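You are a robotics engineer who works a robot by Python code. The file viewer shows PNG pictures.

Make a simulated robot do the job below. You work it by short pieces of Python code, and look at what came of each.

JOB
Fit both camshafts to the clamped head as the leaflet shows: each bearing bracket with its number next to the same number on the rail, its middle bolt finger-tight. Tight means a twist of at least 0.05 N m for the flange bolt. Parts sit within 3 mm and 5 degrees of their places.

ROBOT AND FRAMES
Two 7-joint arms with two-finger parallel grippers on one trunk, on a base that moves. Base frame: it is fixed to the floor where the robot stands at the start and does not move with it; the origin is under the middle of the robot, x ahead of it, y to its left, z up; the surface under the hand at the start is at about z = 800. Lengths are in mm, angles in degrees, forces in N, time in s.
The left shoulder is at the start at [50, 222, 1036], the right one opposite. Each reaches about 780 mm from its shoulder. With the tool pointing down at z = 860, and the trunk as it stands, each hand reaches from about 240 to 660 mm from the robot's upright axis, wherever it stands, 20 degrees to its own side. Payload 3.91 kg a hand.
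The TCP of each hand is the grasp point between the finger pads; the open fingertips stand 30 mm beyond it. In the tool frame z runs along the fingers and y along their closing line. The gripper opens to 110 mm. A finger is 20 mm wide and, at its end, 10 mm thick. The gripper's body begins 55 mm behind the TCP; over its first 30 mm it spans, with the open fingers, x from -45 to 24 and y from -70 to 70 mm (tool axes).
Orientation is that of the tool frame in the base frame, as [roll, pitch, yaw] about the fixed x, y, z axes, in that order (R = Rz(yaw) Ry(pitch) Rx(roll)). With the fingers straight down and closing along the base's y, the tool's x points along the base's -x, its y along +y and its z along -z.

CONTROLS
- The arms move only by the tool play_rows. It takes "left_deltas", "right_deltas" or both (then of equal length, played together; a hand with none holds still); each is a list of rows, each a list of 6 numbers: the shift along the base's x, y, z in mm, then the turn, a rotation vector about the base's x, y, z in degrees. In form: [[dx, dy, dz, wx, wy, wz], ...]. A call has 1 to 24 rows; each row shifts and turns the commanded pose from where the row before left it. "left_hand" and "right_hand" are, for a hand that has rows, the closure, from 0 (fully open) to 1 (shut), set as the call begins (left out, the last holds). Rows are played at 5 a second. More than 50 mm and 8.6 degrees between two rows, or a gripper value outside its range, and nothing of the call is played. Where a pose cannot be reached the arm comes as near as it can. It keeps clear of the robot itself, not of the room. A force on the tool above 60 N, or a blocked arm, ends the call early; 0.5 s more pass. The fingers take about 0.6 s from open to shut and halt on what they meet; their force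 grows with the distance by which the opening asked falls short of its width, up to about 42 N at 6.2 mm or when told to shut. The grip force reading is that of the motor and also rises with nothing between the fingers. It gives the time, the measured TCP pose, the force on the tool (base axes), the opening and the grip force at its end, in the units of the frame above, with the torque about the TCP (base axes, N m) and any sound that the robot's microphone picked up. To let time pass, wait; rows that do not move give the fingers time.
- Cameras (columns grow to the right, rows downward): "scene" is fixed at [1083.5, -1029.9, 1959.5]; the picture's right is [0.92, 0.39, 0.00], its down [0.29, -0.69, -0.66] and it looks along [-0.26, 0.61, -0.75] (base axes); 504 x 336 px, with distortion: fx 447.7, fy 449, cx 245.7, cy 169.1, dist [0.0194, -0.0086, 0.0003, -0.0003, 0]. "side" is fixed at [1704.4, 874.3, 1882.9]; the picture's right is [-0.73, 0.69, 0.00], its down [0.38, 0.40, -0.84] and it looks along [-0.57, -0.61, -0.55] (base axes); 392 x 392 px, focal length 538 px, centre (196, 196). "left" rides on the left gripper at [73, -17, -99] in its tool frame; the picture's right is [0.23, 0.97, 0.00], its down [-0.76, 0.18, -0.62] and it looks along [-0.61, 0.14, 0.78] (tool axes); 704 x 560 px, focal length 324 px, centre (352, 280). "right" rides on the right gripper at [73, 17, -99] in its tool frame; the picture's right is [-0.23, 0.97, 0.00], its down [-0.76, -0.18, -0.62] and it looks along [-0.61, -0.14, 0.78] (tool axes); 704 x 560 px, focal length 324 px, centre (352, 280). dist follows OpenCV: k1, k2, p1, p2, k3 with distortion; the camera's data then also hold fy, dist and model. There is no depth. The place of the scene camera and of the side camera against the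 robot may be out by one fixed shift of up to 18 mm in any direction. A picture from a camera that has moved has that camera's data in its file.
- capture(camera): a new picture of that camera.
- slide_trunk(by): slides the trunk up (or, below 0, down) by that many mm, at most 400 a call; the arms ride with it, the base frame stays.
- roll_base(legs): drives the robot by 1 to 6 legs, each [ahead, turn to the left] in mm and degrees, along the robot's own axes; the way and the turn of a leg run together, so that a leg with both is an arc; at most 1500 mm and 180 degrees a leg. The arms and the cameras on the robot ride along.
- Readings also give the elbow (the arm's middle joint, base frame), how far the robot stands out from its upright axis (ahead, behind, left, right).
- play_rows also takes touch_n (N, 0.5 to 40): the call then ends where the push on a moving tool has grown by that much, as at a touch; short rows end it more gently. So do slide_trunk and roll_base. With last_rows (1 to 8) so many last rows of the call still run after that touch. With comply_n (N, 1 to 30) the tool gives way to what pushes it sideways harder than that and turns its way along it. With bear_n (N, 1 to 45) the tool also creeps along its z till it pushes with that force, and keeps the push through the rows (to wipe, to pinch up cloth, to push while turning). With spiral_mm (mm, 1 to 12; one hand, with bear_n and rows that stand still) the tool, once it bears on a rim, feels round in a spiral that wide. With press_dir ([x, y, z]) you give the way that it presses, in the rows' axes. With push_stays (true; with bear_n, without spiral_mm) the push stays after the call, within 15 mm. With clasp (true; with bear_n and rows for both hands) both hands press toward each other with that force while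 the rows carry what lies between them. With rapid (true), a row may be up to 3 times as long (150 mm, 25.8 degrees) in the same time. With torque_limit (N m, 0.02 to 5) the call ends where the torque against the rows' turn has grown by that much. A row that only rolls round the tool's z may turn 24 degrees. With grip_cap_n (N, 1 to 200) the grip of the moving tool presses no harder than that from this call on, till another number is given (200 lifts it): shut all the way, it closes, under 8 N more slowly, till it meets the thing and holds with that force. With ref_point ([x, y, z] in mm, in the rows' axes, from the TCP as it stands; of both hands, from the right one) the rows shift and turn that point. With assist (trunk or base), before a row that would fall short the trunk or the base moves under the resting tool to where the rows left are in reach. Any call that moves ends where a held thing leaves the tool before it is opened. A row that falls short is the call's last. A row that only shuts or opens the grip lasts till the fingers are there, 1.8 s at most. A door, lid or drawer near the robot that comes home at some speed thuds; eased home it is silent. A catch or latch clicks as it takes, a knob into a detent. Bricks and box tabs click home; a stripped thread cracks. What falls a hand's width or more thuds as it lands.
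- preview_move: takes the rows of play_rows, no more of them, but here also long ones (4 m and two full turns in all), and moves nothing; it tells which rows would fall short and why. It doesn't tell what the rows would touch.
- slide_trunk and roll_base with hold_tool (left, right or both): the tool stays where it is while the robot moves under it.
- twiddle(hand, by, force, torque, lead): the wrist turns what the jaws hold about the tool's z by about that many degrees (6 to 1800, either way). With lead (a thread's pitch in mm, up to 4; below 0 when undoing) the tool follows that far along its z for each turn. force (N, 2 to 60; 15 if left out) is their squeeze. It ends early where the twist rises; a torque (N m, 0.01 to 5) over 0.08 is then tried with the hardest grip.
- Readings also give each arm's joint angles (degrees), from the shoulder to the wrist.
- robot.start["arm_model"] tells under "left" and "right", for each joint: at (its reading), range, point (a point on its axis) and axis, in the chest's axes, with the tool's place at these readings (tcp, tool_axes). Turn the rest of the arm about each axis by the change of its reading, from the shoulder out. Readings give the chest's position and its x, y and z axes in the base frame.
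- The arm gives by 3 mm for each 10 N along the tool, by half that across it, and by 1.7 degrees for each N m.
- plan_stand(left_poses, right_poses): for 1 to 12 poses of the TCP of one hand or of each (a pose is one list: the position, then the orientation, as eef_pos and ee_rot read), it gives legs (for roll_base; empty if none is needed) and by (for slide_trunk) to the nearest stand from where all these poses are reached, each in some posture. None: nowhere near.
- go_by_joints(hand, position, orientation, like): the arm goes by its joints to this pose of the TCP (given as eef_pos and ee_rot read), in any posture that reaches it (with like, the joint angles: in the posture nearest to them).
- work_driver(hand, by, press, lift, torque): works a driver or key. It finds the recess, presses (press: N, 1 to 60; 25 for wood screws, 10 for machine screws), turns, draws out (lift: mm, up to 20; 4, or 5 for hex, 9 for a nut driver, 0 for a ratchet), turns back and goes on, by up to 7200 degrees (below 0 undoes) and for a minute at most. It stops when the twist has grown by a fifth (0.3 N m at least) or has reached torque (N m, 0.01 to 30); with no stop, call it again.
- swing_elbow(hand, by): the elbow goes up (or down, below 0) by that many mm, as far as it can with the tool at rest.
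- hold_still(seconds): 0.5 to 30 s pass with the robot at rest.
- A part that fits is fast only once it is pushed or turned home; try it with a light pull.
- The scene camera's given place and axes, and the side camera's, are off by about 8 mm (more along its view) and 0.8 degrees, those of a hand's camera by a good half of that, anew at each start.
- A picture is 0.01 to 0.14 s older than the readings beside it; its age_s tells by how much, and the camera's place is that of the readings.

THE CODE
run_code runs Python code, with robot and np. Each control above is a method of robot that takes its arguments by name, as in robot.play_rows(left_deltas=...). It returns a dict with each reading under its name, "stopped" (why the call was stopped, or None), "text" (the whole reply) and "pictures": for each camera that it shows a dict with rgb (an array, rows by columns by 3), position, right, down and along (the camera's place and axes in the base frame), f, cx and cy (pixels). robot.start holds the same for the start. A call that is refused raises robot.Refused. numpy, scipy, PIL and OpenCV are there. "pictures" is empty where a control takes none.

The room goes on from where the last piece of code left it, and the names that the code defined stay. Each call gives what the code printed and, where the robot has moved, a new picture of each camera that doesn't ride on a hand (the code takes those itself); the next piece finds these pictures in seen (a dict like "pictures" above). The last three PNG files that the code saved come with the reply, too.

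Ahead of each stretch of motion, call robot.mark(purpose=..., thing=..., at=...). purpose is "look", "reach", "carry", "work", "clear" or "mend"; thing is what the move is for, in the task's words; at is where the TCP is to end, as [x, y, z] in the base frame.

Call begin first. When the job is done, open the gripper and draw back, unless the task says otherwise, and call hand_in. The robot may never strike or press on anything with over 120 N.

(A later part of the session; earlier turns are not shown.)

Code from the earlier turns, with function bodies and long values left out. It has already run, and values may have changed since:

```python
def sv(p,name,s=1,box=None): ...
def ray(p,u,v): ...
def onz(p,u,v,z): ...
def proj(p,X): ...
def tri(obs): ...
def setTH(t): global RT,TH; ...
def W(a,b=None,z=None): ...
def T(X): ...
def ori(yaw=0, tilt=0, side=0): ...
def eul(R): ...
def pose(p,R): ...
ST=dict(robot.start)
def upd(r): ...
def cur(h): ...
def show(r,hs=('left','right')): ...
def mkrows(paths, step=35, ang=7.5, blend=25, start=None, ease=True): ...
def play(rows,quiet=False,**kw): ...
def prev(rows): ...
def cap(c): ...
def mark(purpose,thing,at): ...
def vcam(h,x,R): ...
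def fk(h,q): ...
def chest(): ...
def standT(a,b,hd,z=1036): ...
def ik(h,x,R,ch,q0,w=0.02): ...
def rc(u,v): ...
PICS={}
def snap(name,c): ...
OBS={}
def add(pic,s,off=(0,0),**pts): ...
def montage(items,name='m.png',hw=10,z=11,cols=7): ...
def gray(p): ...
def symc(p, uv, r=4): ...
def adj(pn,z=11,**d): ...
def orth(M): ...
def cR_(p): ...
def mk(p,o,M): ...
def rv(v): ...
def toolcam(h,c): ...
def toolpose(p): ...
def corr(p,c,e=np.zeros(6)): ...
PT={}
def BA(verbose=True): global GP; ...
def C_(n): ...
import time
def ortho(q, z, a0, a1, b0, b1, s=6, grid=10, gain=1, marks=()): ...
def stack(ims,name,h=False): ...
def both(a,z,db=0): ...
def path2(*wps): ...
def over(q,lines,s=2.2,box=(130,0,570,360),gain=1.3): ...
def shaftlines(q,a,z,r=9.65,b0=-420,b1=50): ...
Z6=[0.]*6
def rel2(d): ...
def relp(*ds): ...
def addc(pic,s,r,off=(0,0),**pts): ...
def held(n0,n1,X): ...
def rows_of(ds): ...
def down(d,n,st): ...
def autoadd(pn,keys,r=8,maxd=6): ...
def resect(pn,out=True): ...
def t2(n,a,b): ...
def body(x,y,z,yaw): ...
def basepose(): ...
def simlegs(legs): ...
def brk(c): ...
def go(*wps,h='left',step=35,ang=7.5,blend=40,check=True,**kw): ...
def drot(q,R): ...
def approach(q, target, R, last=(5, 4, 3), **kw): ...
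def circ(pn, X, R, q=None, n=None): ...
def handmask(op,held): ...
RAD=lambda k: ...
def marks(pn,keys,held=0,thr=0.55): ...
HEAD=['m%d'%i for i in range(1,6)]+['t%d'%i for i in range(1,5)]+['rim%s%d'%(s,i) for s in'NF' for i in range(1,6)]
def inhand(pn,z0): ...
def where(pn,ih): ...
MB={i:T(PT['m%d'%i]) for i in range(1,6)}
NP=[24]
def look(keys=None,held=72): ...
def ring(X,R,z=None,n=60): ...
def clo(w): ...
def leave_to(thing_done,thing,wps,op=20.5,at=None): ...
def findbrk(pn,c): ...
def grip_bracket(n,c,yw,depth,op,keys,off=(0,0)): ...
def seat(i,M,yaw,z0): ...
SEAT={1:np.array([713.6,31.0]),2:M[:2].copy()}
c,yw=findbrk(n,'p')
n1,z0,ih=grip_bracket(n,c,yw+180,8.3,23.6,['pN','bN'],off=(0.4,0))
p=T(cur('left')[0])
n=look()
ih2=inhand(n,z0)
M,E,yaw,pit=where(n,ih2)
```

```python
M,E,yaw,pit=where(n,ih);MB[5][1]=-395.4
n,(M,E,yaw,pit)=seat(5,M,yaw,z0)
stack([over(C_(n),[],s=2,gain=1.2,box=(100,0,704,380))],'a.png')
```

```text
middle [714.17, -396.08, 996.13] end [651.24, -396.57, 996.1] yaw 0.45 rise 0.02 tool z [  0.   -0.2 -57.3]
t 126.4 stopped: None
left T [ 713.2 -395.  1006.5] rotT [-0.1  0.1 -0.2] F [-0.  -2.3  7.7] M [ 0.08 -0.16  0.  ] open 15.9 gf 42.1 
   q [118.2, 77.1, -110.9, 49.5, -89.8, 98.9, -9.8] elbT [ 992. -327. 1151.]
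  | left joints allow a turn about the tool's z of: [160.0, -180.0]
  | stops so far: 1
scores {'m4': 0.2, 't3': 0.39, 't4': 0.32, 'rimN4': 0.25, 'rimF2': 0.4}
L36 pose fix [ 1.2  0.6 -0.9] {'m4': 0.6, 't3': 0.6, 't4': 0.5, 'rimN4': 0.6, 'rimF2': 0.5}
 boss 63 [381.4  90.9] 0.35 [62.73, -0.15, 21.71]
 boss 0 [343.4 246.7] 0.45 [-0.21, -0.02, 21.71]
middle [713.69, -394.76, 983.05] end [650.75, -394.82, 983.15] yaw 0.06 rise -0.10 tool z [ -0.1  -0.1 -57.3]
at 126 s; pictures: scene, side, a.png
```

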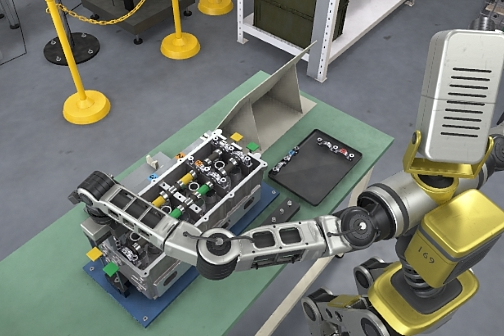

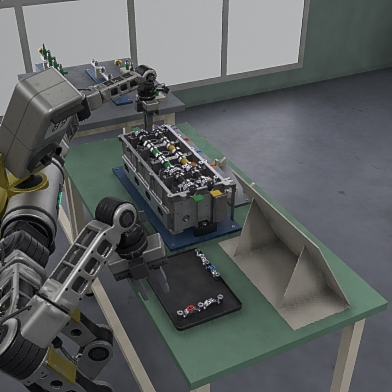

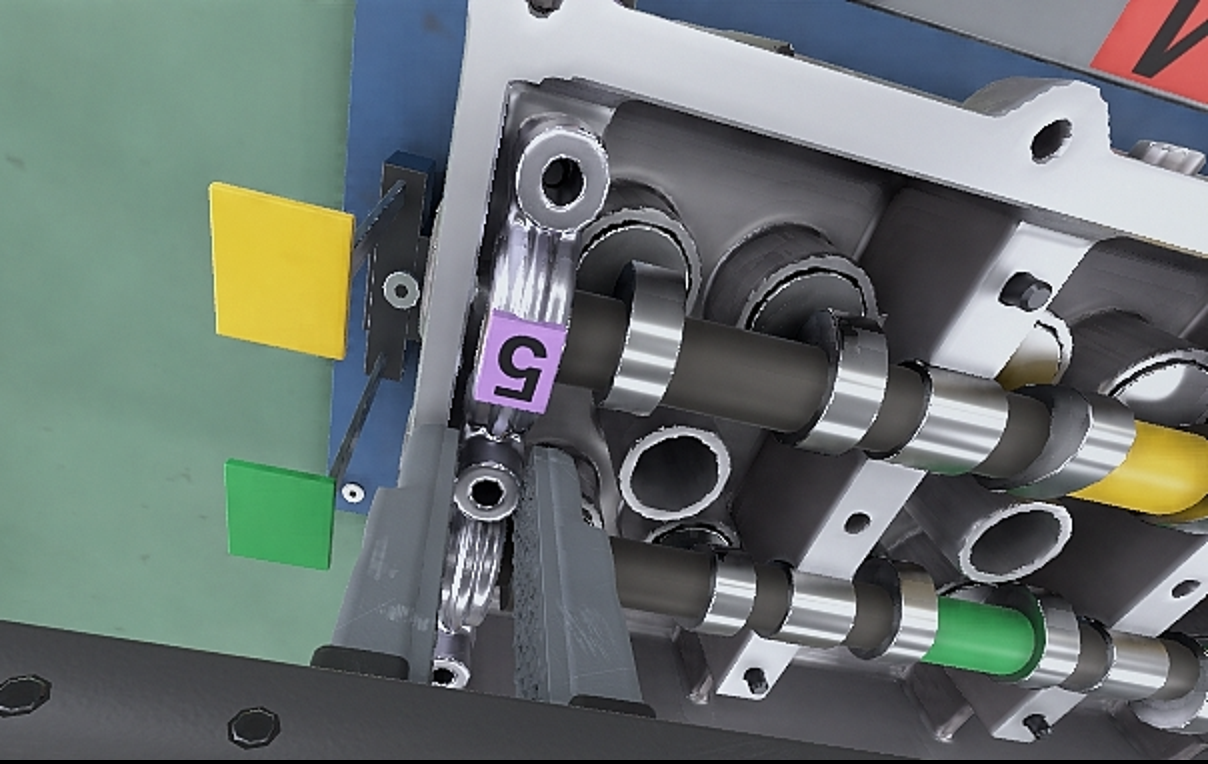

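```python
def leave_to(thing_done,thing,wps,op=20.5,at=None):
    p=T(cur('left')[0]);R=cur('left')[1]
    rows=mkrows({'left':[(W(p[0],p[1],p[2]+35),R)]+[(W(*w[:3]),ori(w[3])) for w in wps]},step=40,blend=30);pv=prev(rows)
    if 'every row' not in pv['text']: raise RuntimeError('short')
    mark('clear',thing_done,W(p[0],p[1],p[2]+35))
    up=max(0,(ST['left_contact_force'][2]-1)*.3)
    play({'left':[[0,0,float(up),0,0,0],Z6] if up>.5 else [Z6]},quiet=True,left_hand=clo(op));print('open',ST['left_opening'])
    assert ST['left_opening']>op-3
    mark('reach',thing,W(*(at or wps[-1][:3])))
    return play(rows)
HEAD.remove('m5');SEAT[5]=M[:2].copy()
c,yw,_,_=brk('b')
r=leave_to('bearing bracket 5','bearing bracket 3',[(735,-30,1050,320),(c[0],170,1040,280),(c[0],c[1],960,yw+180),(c[0],c[1],870,yw+180)],op=28)
n=look(['bN','bM','bA','plateNL'],0);c,yw=findbrk(n,'b');print(c,yw,T(C_(n)['tcpc']))
sv(np.clip(PICS[n]['rgb']*1.4,0,255),'a.png',2,(0,0,704,380))
```

```text
preview: every row is in reach
open 28.8
t 131.8 stopped: None
left T [784.8 227.9 866.5] rotT [ -0.1  -0.1 -88.9] F [ 0.3 -0.   0. ] M [ 0.    0.   -0.02] open 28.5 gf 0.1 
   q [92.6, 14.8, -106.1, 74.9, -83.4, 76.0, -11.1] elbT [ 864.  -44. 1124.]
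  | left joints allow a turn about the tool's z of: [160.0, -180.0]
  | stops so far: 1
scores {'bN': 0.34, 'bM': 0.41, 'bA': 0.42}
L37 pose fix [ 0.  -0.2 -0.6] {'bN': 0.2, 'bM': 0.0, 'bA': 0.4}
  bA [784.2, 164.5, 825.1] 0.43 
  bM [783.0, 227.5, 825.1] 0.39 
  bN [781.8, 290.6, 825.1] 0.33 
[783.  227.6 825.1] 91.07163330460907 [784.2 227.5 866.1]
at 132 s; pictures: scene, side, a.png
```

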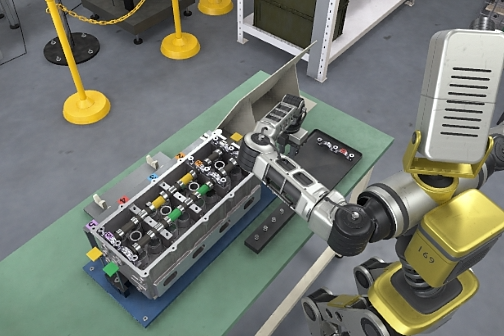

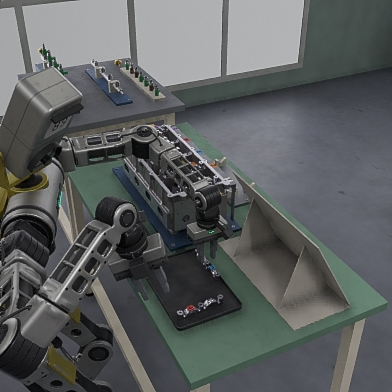

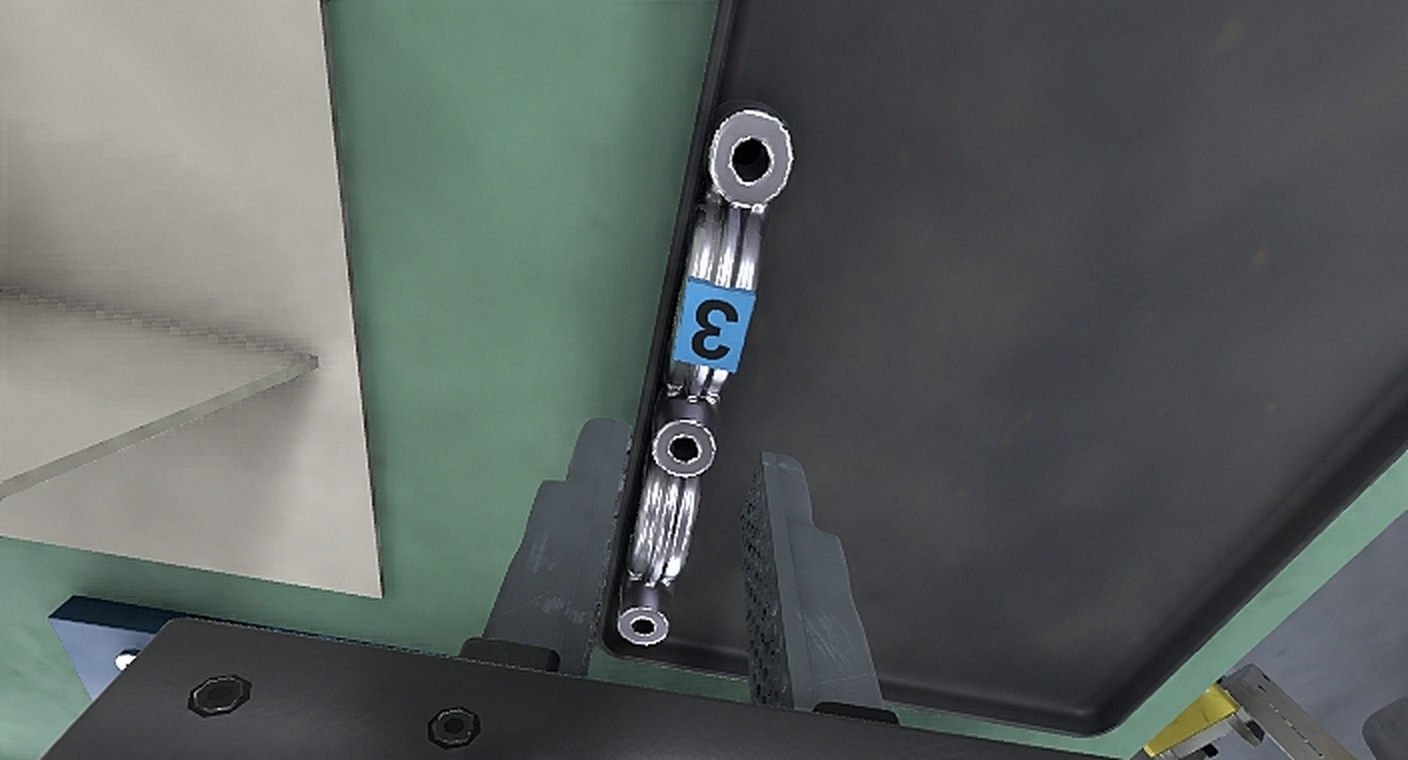

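```python
def grip_bracket(n,c,yw,depth,op,keys,off=(0,0),vmin=0):
    r=approach(C_(n),[c[0]+off[0],c[1]+off[1],c[2]+30-depth],ori(yw),touch_n=5,left_hand=clo(op))
    n=look(keys,0);q=C_(n);v=q['Rc'].T@(W(c)-q['tcpc']);print('boss in tool',v)
    assert not r['stopped'] and abs(v[1])<3 and abs(v[0])<3.5 and vmin<v[2]<24.5
    play({'left':[Z6]*2},quiet=True,left_hand=1);print('opening',ST['left_opening'],ST['left_gripper_force']);assert 13<ST['left_opening']<18
    NP[0]+=1;n='L%d'%NP[0];snap(n,'left');return n,v[2],inhand(n,v[2])
n1,z0,ih=grip_bracket(n,c,yw+180,7.8,28,['bN','bM'],vmin=20.2)
p=T(cur('left')[0]);mark('carry','bearing bracket 3',W(714.3,-184.9,1005))
r=go((p[0]+1,p[1],885,yw+180),(795,185,1045,297),(725,-30,1055,335),(714.3,-170,1052,358),(714.3+ih[1][0],-184.9,996+z0,360),step=36,blend=30)
n=look();ih2=inhand(n,z0);M,E,yaw,pit=where(n,ih)
stack([over(C_(n1),[],s=2,gain=1.4,box=(230,0,470,380)),over(C_(n),[],s=2,gain=1.2,box=(0,0,660,380))],'a.png',True)
```

```text
delta [ -1.3   0.1 -18.7] [ 0.1 -0.1  0.1]
t 133.1 stopped: None
left T [781.8 227.4 849.1] rotT [ -0.1  -0.2 -88.9] F [ 0.3 -0.5 -0.9] M [-0.03  0.01 -0.01] open 28.5 gf 0.2 
   q [90.8, 14.3, -106.8, 73.3, -84.4, 74.6, -11.7] elbT [ 862.  -39. 1115.]
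  | left joints allow a turn about the tool's z of: [160.0, -180.0]
  | stops so far: 1
scores {'bN': 0.33, 'bM': 0.43}
L38 pose fix [-0.1 -0.5 -0. ] {'bN': 0.1, 'bM': 0.1}
boss in tool [ 0.2  1.5 24.4]
opening 15.8 42.1
 boss 63 [383.5  88.5] 0.29 [63.23, 0.62, 24.37]
 boss 0 [343.9 243.1] 0.49 [0.07, 0.08, 24.37]
preview: every row is in reach
t 138.3 stopped: None
left T [ 716.1 -185.4 1021. ] rotT [ 0.2  0.  -0.2] F [-0.6 -0.1 -0.3] M [ 0.   -0.01  0.02] open 15.8 gf 42.5 
   q [118.1, 72.0, -108.9, 84.0, -82.2, 98.7, 30.1] elbT [ 972. -312. 1165.]
  | left joints allow a turn about the tool's z of: [200.0, -140.0]
  | stops so far: 1
scores {'m4': 0.19, 't1': 0.36, 't2': 0.32, 't3': 0.34, 'rimN2': 0.23, 'rimF1': 0.23}
L40 pose fix [ 0.2  0.8 -0.4] {'m4': 0.5, 't1': 0.1, 't2': 0.2, 't3': 1.0, 'rimN2': 0.1, 'rimF1': 0.2}
 boss 63 [382.9  88.8] 0.49 [63.11, 0.47, 24.37]
 boss 0 [343.9 243.9] 0.43 [-0.39, 0.19, 24.37]
middle [716.38, -185.05, 995.72] end [653.21, -184.39, 995.69] yaw -0.60 rise 0.02 tool z [  0.    0.3 -57.3]
at 138 s; pictures: scene, side, a.png
```

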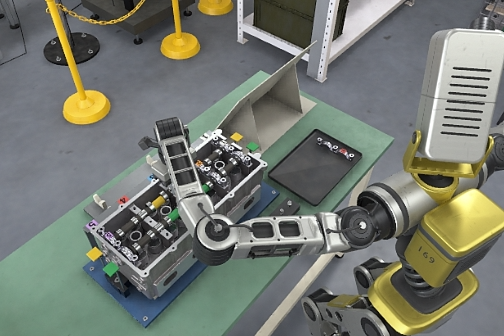

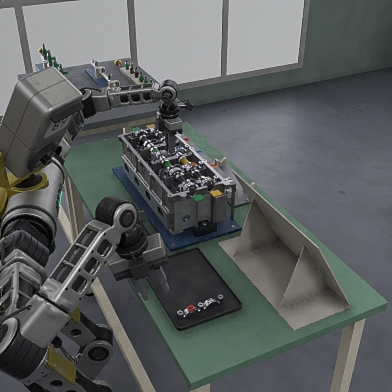

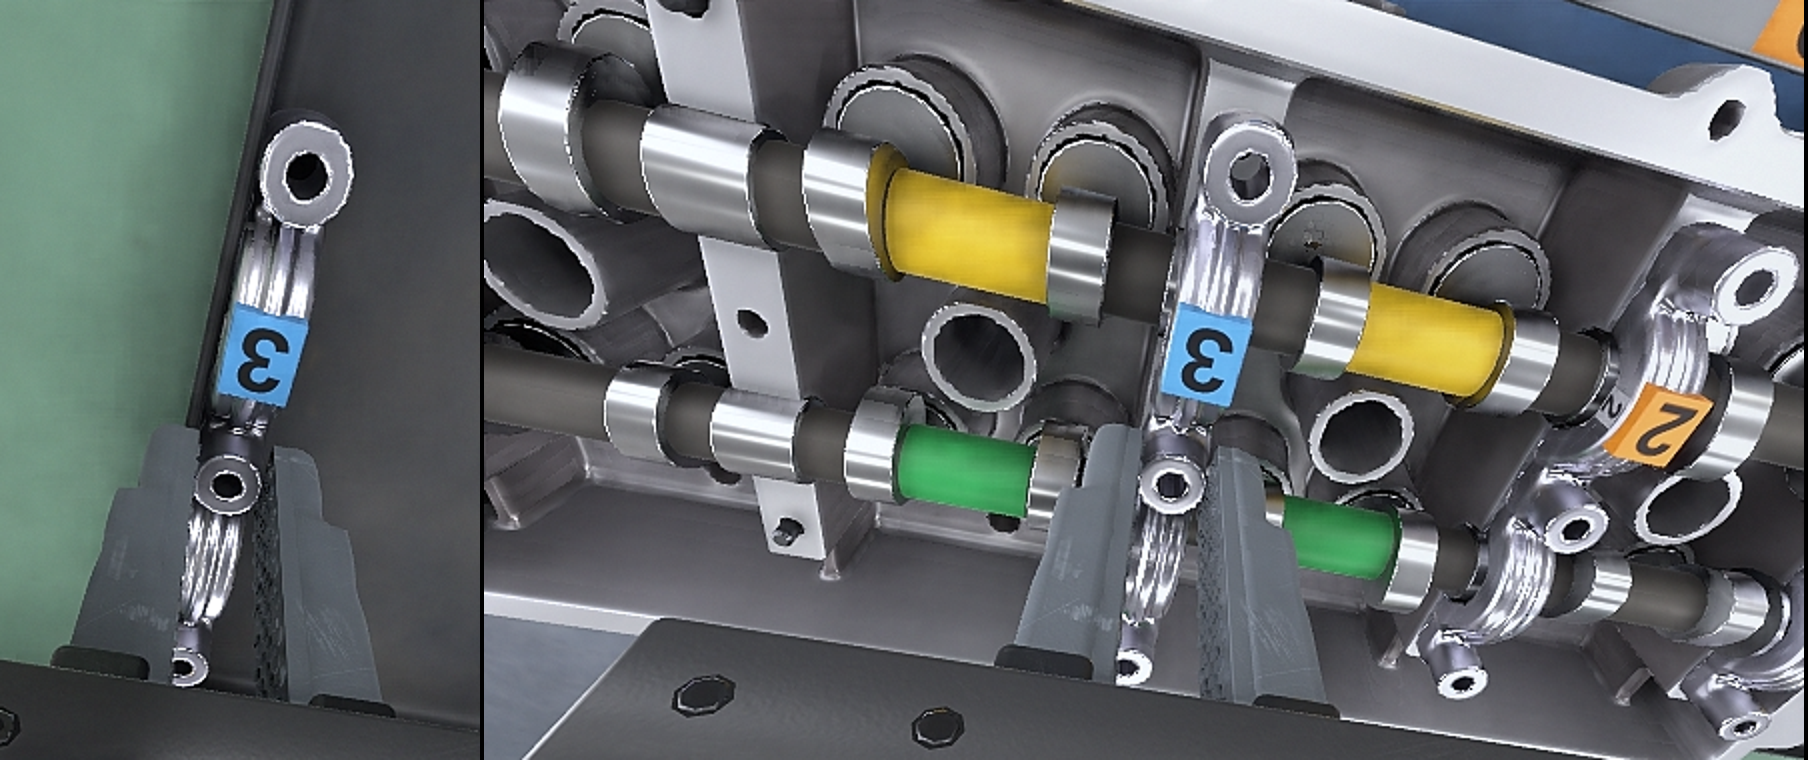

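```python
def nudge(i,M,yaw,dz):
    d=MB[i][:2]-M[:2]
    return play({'left':rows_of([[d[0],d[1],dz*.5,0,0,0.08-yaw],[0,0,dz*.5]])},touch_n=4,quiet=True)
nudge(3,M,yaw,-3)
n=look();OBS.pop(('R1','t3'));t0=time.time();BA(False);print(time.time()-t0)
for i in(3,4): MB[i]=T(PT['m%d'%i])
print({k:T(PT[k]).round(1).tolist() for k in ['m1','m2','m3','m4','m5','t1','t2','t3','t4']})
M,E,yaw,pit=where(n,ih)
if np.linalg.norm(MB[3][:2]-M[:2])<1.5:
    n,(M,E,yaw,pit)=seat(3,M,yaw,z0)
stack([over(C_(n),[],s=2,gain=1.2,box=(0,0,704,380))],'a.png')
```

```text
scores {'m4': 0.2, 't1': 0.36, 't2': 0.33, 't3': 0.37, 'rimN2': 0.21}
L41 pose fix [ 0.5 -0.5 -0.4] {'m4': 0.5, 't1': 0.1, 't2': 0.2, 't3': 0.8, 'rimN2': 0.1}
rms 0.16245913326460548 big []
left [ 4.71  4.1  -3.67  0.34  0.11  0.44]
right [ 1.71  1.97 -1.2   0.05  0.4  -0.1 ]
scene [ -6.77  15.25 -24.33   0.13  -0.57   0.07]
side [ -2.97   0.35 -13.52  -0.29   0.22  -0.1 ]
GP [  9.67  29.36   0.58  23.44 -64.37  45.71  23.28 -64.25  25.15]
11.637208938598633
{'m1': [713.8, 30.0, 961.2], 'm2': [714.1, -77.0, 961.2], 'm3': [714.1, -185.0, 961.2], 'm4': [714.3, -291.9, 961.3], 'm5': [714.3, -395.8, 961.2], 't1': [714.0, -23.3, 955.2], 't2': [714.2, -130.9, 955.2], 't3': [714.2, -238.4, 955.2], 't4': [714.4, -343.7, 955.2]}
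middle [712.96, -184.0, 993.35] end [649.79, -184.23, 993.37] yaw 0.20 rise -0.01 tool z [ -0.    0.3 -57.3]
at 139 s; pictures: scene, side, a.png
```

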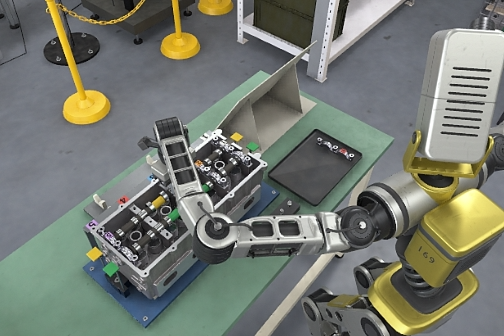

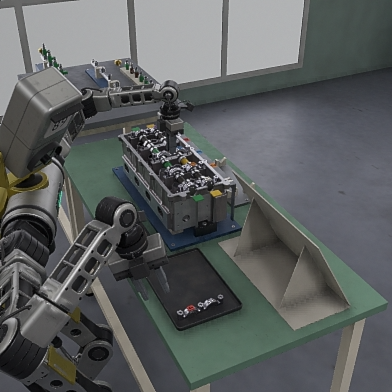

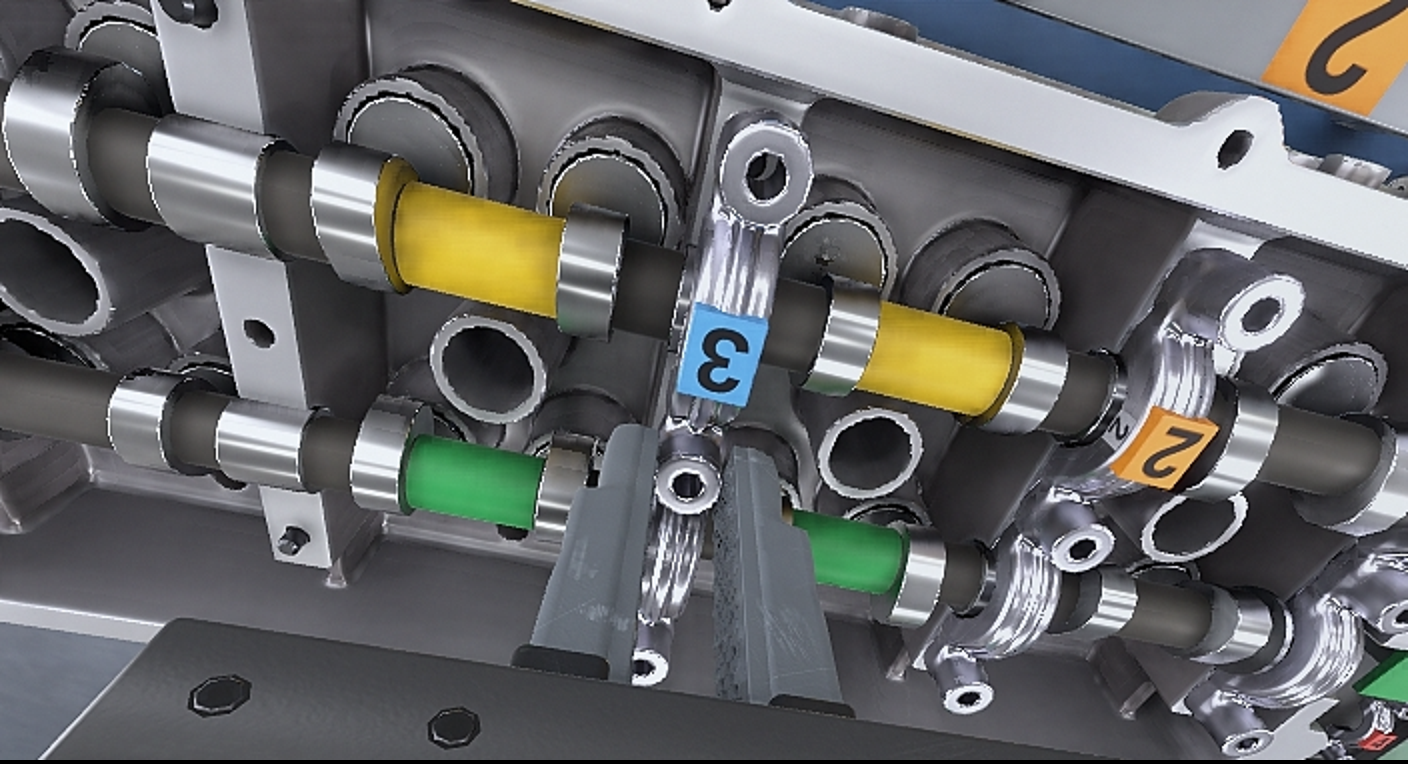

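```python
Mx=MB[3].copy();Mx[:2]+=[-1.3,0.7];Mx[2]=M[2]
n,(M,E,yaw,pit)=seat(3,Mx,yaw,z0)
stack([over(C_(n),[],s=2,gain=1.2,box=(0,0,704,380))],'a.png')
```

```text
t 141.2 stopped: stopped in row 7 (left hand): the force on the tool changed by as much as was asked; the commanded pose now lies on the row's line, as far along as the tool got
left T [ 713.9 -186.4 1007.4] rotT [0.3 0.  0.7] F [ 0.9 -0.1  0.6] M [-0.01  0.08 -0.01] open 15.8 gf 43.1 
   q [116.4, 72.1, -109.0, 83.9, -82.6, 96.8, 30.6] elbT [ 974. -312. 1161.]
  | left joints allow a turn about the tool's z of: [200.0, -140.0]
  | stops so far: 1
  | stopped in row 7 (left hand): the force on the tool changed by as much as was asked; the commanded pose now lies on the row's line, as far along as the tool got
scores {'m4': 0.2, 't1': 0.39, 't2': 0.32, 't3': 0.4, 'rimN2': 0.21}
L42 pose fix [0.2 0.7 0.5] {'m4': 0.1, 't1': 0.3, 't2': 0.1, 't3': 0.1, 'rimN2': 0.1}
 boss 63 [383.   88.2] 0.41 [63.16, 0.48, 24.37]
 boss 0 [343.8 243.2] 0.39 [-0.12, 0.06, 24.37]
middle [713.67, -185.72, 983.14] end [650.39, -186.06, 983.22] yaw 0.31 rise -0.07 tool z [ -0.1   0.3 -57.3]
at 141 s; pictures: scene, side, a.png
```

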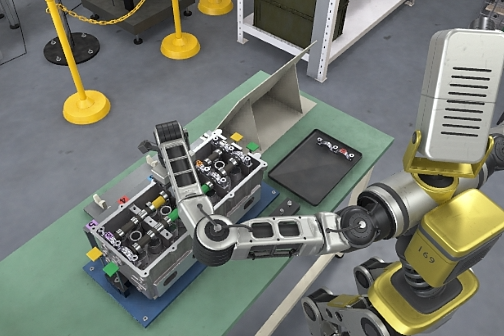

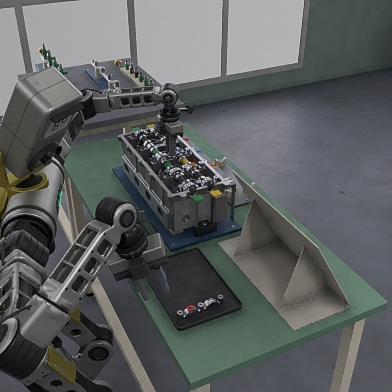

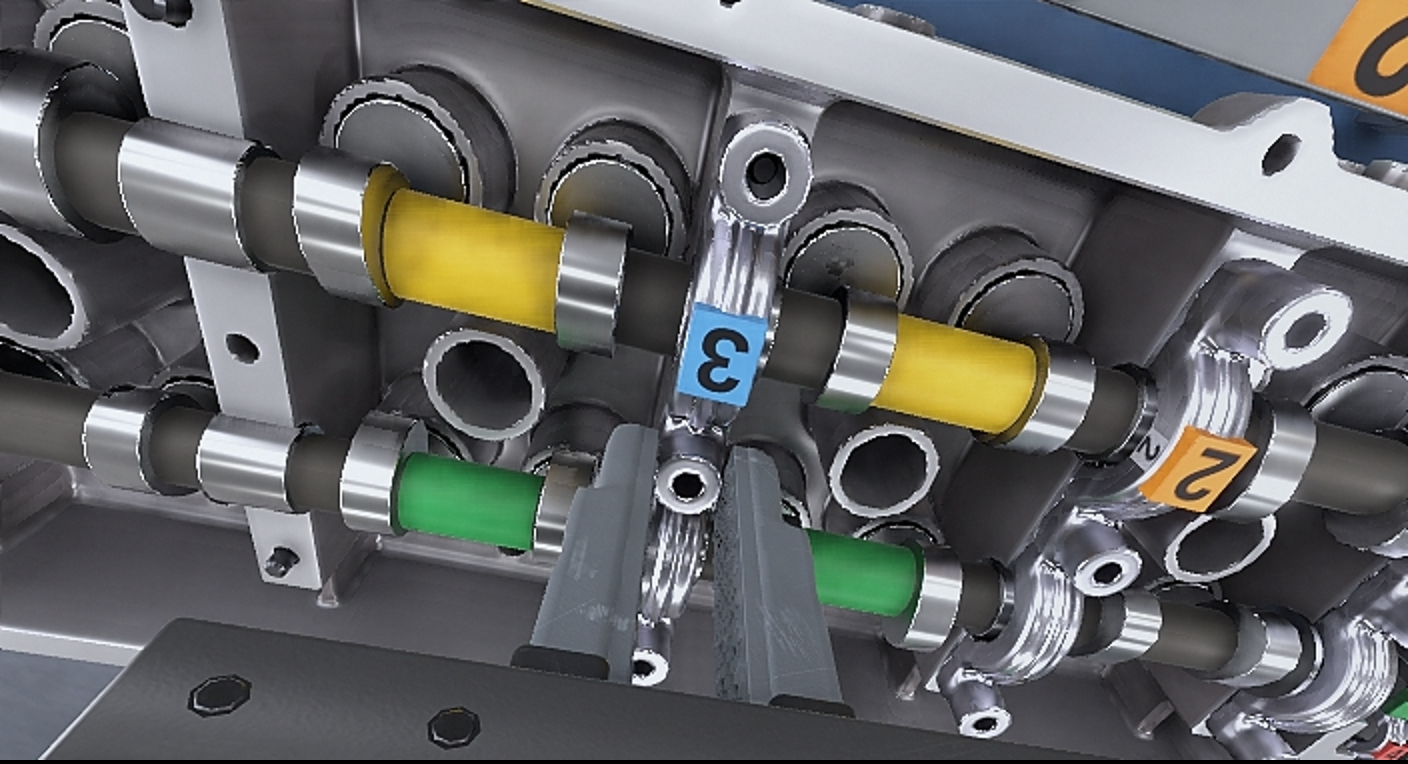

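```python
HEAD.remove('m3');SEAT[3]=M[:2].copy()
c,yw,_,_=brk('r')
r=leave_to('bearing bracket 3','bearing bracket 4',[(800,120,1050,275),(c[0],c[1]-10,935,yw+190),(c[0],c[1],872,yw+180)],op=28)
n=look(['rN','rM','rA'],0);c,yw=findbrk(n,'r');print(c,yw,T(C_(n)['tcpc']))
sv(np.clip(PICS[n]['rgb']*1.4,0,255),'a.png',2,(0,0,704,380))
```

```text
preview: every row is in reach
open 28.7
t 148.1 stopped: None
left T [882.8 382.8 871.4] rotT [  -0.1    0.  -177. ] F [-0.1 -0.  -0.3] M [-0.   -0.02  0.01] open 28.7 gf 0.0 
   q [88.1, -14.8, -100.3, 52.6, -85.4, 81.0, -90.8] elbT [ 919.  100. 1104.]
  | left joints allow a turn about the tool's z of: [80.0, -260.0]
  | stops so far: 1
scores {'rN': 0.36, 'rM': 0.33, 'rA': 0.27}
L43 pose fix [-0.4  0.  -0.8] {'rN': 0.4, 'rM': 0.8, 'rA': 0.3}
  rA [818.9, 376.7, 825.4] 0.28 
  rM [881.6, 379.8, 825.4] 0.32 
  rN [944.5, 383.0, 825.4] 0.35 
[881.7 379.8 825.4] 2.8951357740152748 [883.4 382.  870.8]
at 148 s; pictures: scene, side, a.png
```

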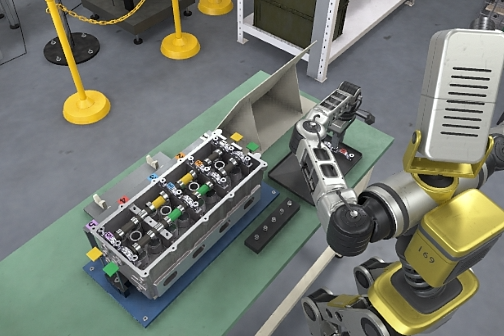

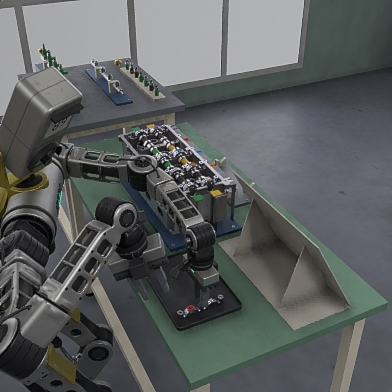

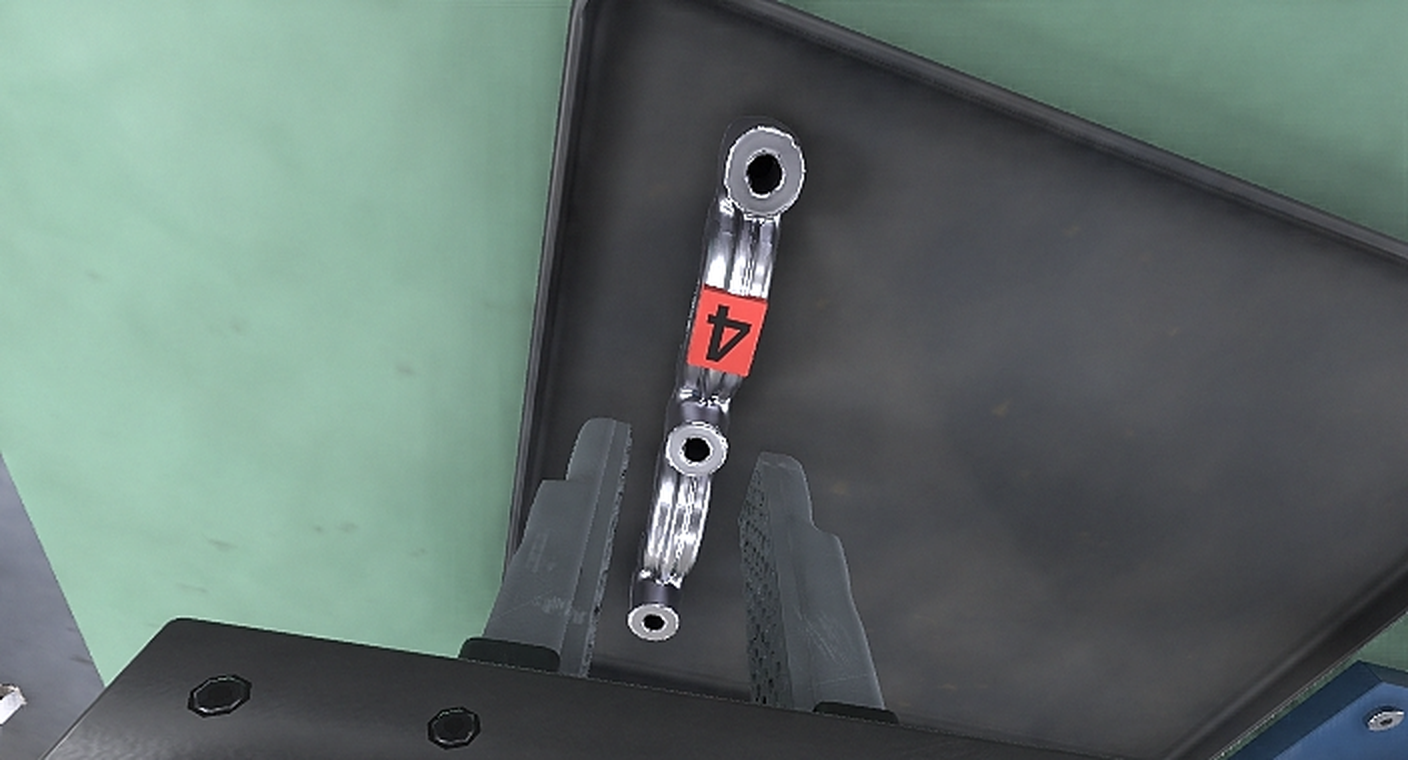

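```python
n1,z0,ih=grip_bracket(n,c,yw+180,9,28,['rN','rM','rA'],off=(0.5,0.6),vmin=17)
p=T(cur('left')[0]);mark('carry','bearing bracket 4',W(714.3,-291.9,1005))
r=go((p[0],p[1],885,yw+180),(865,220,1040,235),(750,-20,1055,298),(714.3,-277,1052,358),(714.3+ih[1][0],-291.9,995+z0,360),step=40,ang=8.3,blend=30)
n=look();ih2=inhand(n,z0);M,E,yaw,pit=where(n,ih)
stack([over(C_(n1),[],s=2,gain=1.4,box=(230,0,470,380)),over(C_(n),[],s=2,gain=1.2,box=(0,0,660,380))],'a.png',True)
```

```text
delta [ -1.2  -1.6 -24.4] [-0.1  0.  -0.1]
t 149.5 stopped: None
left T [881.  381.3 847.6] rotT [   0.    0. -177.] F [-0.9  0.3  0.4] M [-0.02 -0.02 -0.02] open 28.7 gf 0.0 
   q [85.6, -15.1, -101.8, 51.1, -86.6, 79.0, -91.6] elbT [ 924.  102. 1092.]
  | left joints allow a turn about the tool's z of: [80.0, -260.0]
  | stops so far: 1
scores {'rN': 0.38, 'rM': 0.4}
L44 pose fix [-0.  -0.1 -0.3] {'rN': 0.1, 'rM': 0.2}
boss in tool [ 0.7  1.  21.6]
opening 15.9 42.0
 boss 63 [381.7  90.2] 0.3 [62.82, -0.09, 21.57]
 boss 0 [343.6 245.5] 0.51 [0.38, -0.05, 21.57]
preview: every row is in reach
t 156.2 stopped: None
left T [ 714.6 -293.  1014.7] rotT [0.3 0.2 0.2] F [-1.5 -0.5 -1.4] M [-0.04 -0.01 -0.02] open 15.9 gf 42.5 
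   q [116.8, 78.5, -106.1, 71.6, -87.9, 101.2, 11.7] elbT [ 995. -330. 1147.]
  | left joints allow a turn about the tool's z of: [180.0, -160.0]
  | stops so far: 1
scores {'t2': 0.34, 't3': 0.32, 't4': 0.36, 'rimN3': 0.22}
L46 pose fix [-0.2  0.5 -0.2] {'t2': 0.3, 't3': 0.2, 't4': 0.2, 'rimN3': 0.2}
 boss 63 [381.6  90. ] 0.39 [62.85, -0.14, 21.57]
 boss 0 [343.7 246.3] 0.47 [-0.05, 0.05, 21.57]
middle [713.68, -293.3, 993.18] end [651.25, -293.52, 993.36] yaw 0.20 rise -0.16 tool z [ -0.2   0.4 -57.3]
at 156 s; pictures: scene, side, a.png
```

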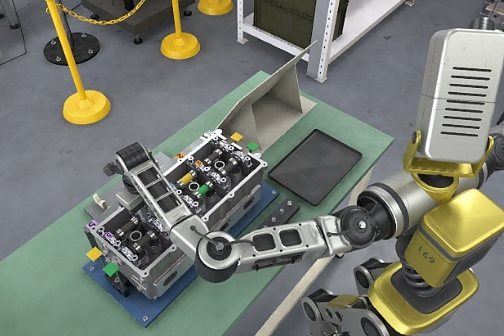

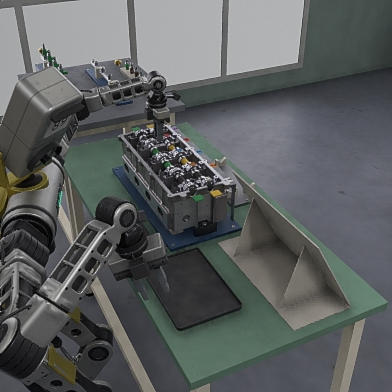

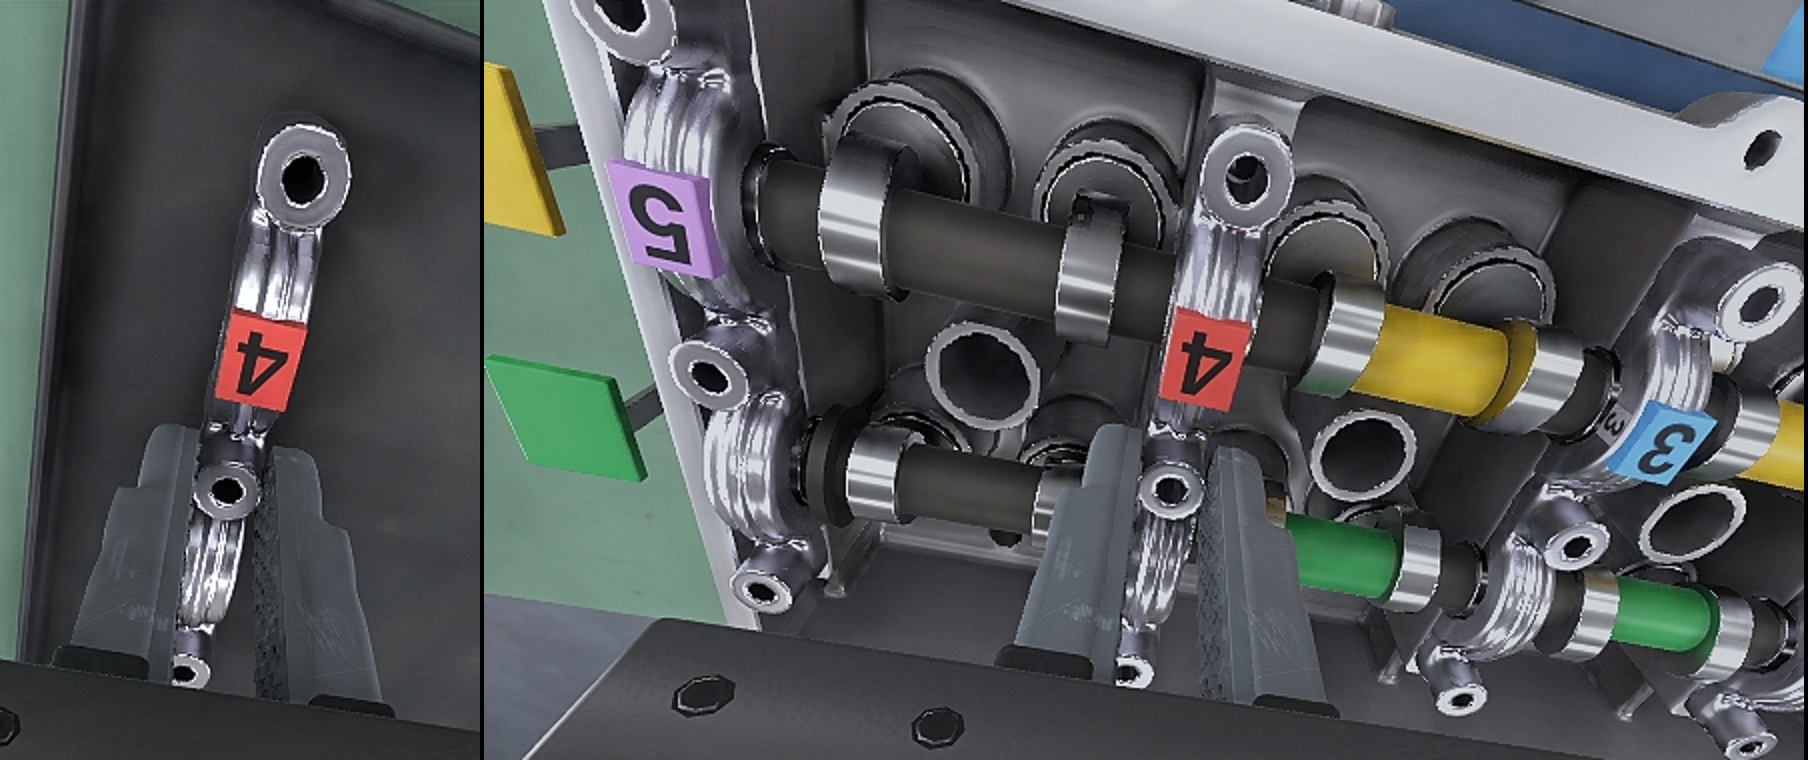

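```python
Mx=MB[4].copy();Mx[:2]+=[-0.2,-1.1];Mx[2]=M[2]
n,(M,E,yaw,pit)=seat(4,Mx,yaw,z0)
print([T(tri([(C_('L7'),*a/2.2),(C_('L20'),*b/2.4)])[0]) for a,b in np.array([((354,472),(794,661)),((341,383),(781,714)),((324,276),(770,762)),((302,149),(759,804))])])
stack([ortho(C_(k),840,888,925,-105,95,8.5,grid=5,gain=1.3) for k in('L7','L10','L20','R18')],'a.png')
stack([over(C_('L20'),[],s=10,gain=2,box=(295,235,365,350)),over(C_('R18'),[],s=10,gain=2,box=(420,200,525,290))],'b.png',True)
```

```text
t 158.4 stopped: stopped in row 7 (left hand): the force on the tool changed by as much as was asked; the commanded pose now lies on the row's line, as far along as the tool got
left T [ 713.9 -291.6 1005.6] rotT [0.5 0.1 0.1] F [-0.5 -0.6  0.7] M [-0.05  0.03 -0.02] open 15.9 gf 41.5 
   q [115.5, 79.0, -106.1, 72.4, -87.8, 99.8, 12.2] elbT [ 996. -333. 1145.]
  | left joints allow a turn about the tool's z of: [180.0, -160.0]
  | stops so far: 1
  | stopped in row 7 (left hand): the force on the tool changed by as much as was asked; the commanded pose now lies on the row's line, as far along as the tool got
scores {'t2': 0.33, 't3': 0.31, 't4': 0.4, 'rimN3': 0.22}
L47 pose fix [-0.1  0.4  0.1] {'t2': 0.0, 't3': 0.2, 't4': 0.3, 'rimN3': 0.1}
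 boss 63 [381.5  90.1] 0.34 [62.83, -0.14, 21.57]
 boss 0 [343.7 245.7] 0.42 [0.29, -0.01, 21.57]
middle [713.77, -291.47, 984.0] end [651.23, -291.71, 984.12] yaw 0.22 rise -0.11 tool z [ -0.1   0.4 -57.3]
[array([907.8,  76. , 837.2]), array([907.6,  35.7, 837.9]), array([907.9,  -4.7, 838.4]), array([907.9, -44.3, 839. ])]
at 158 s; pictures: scene, side, a.png, b.png
```

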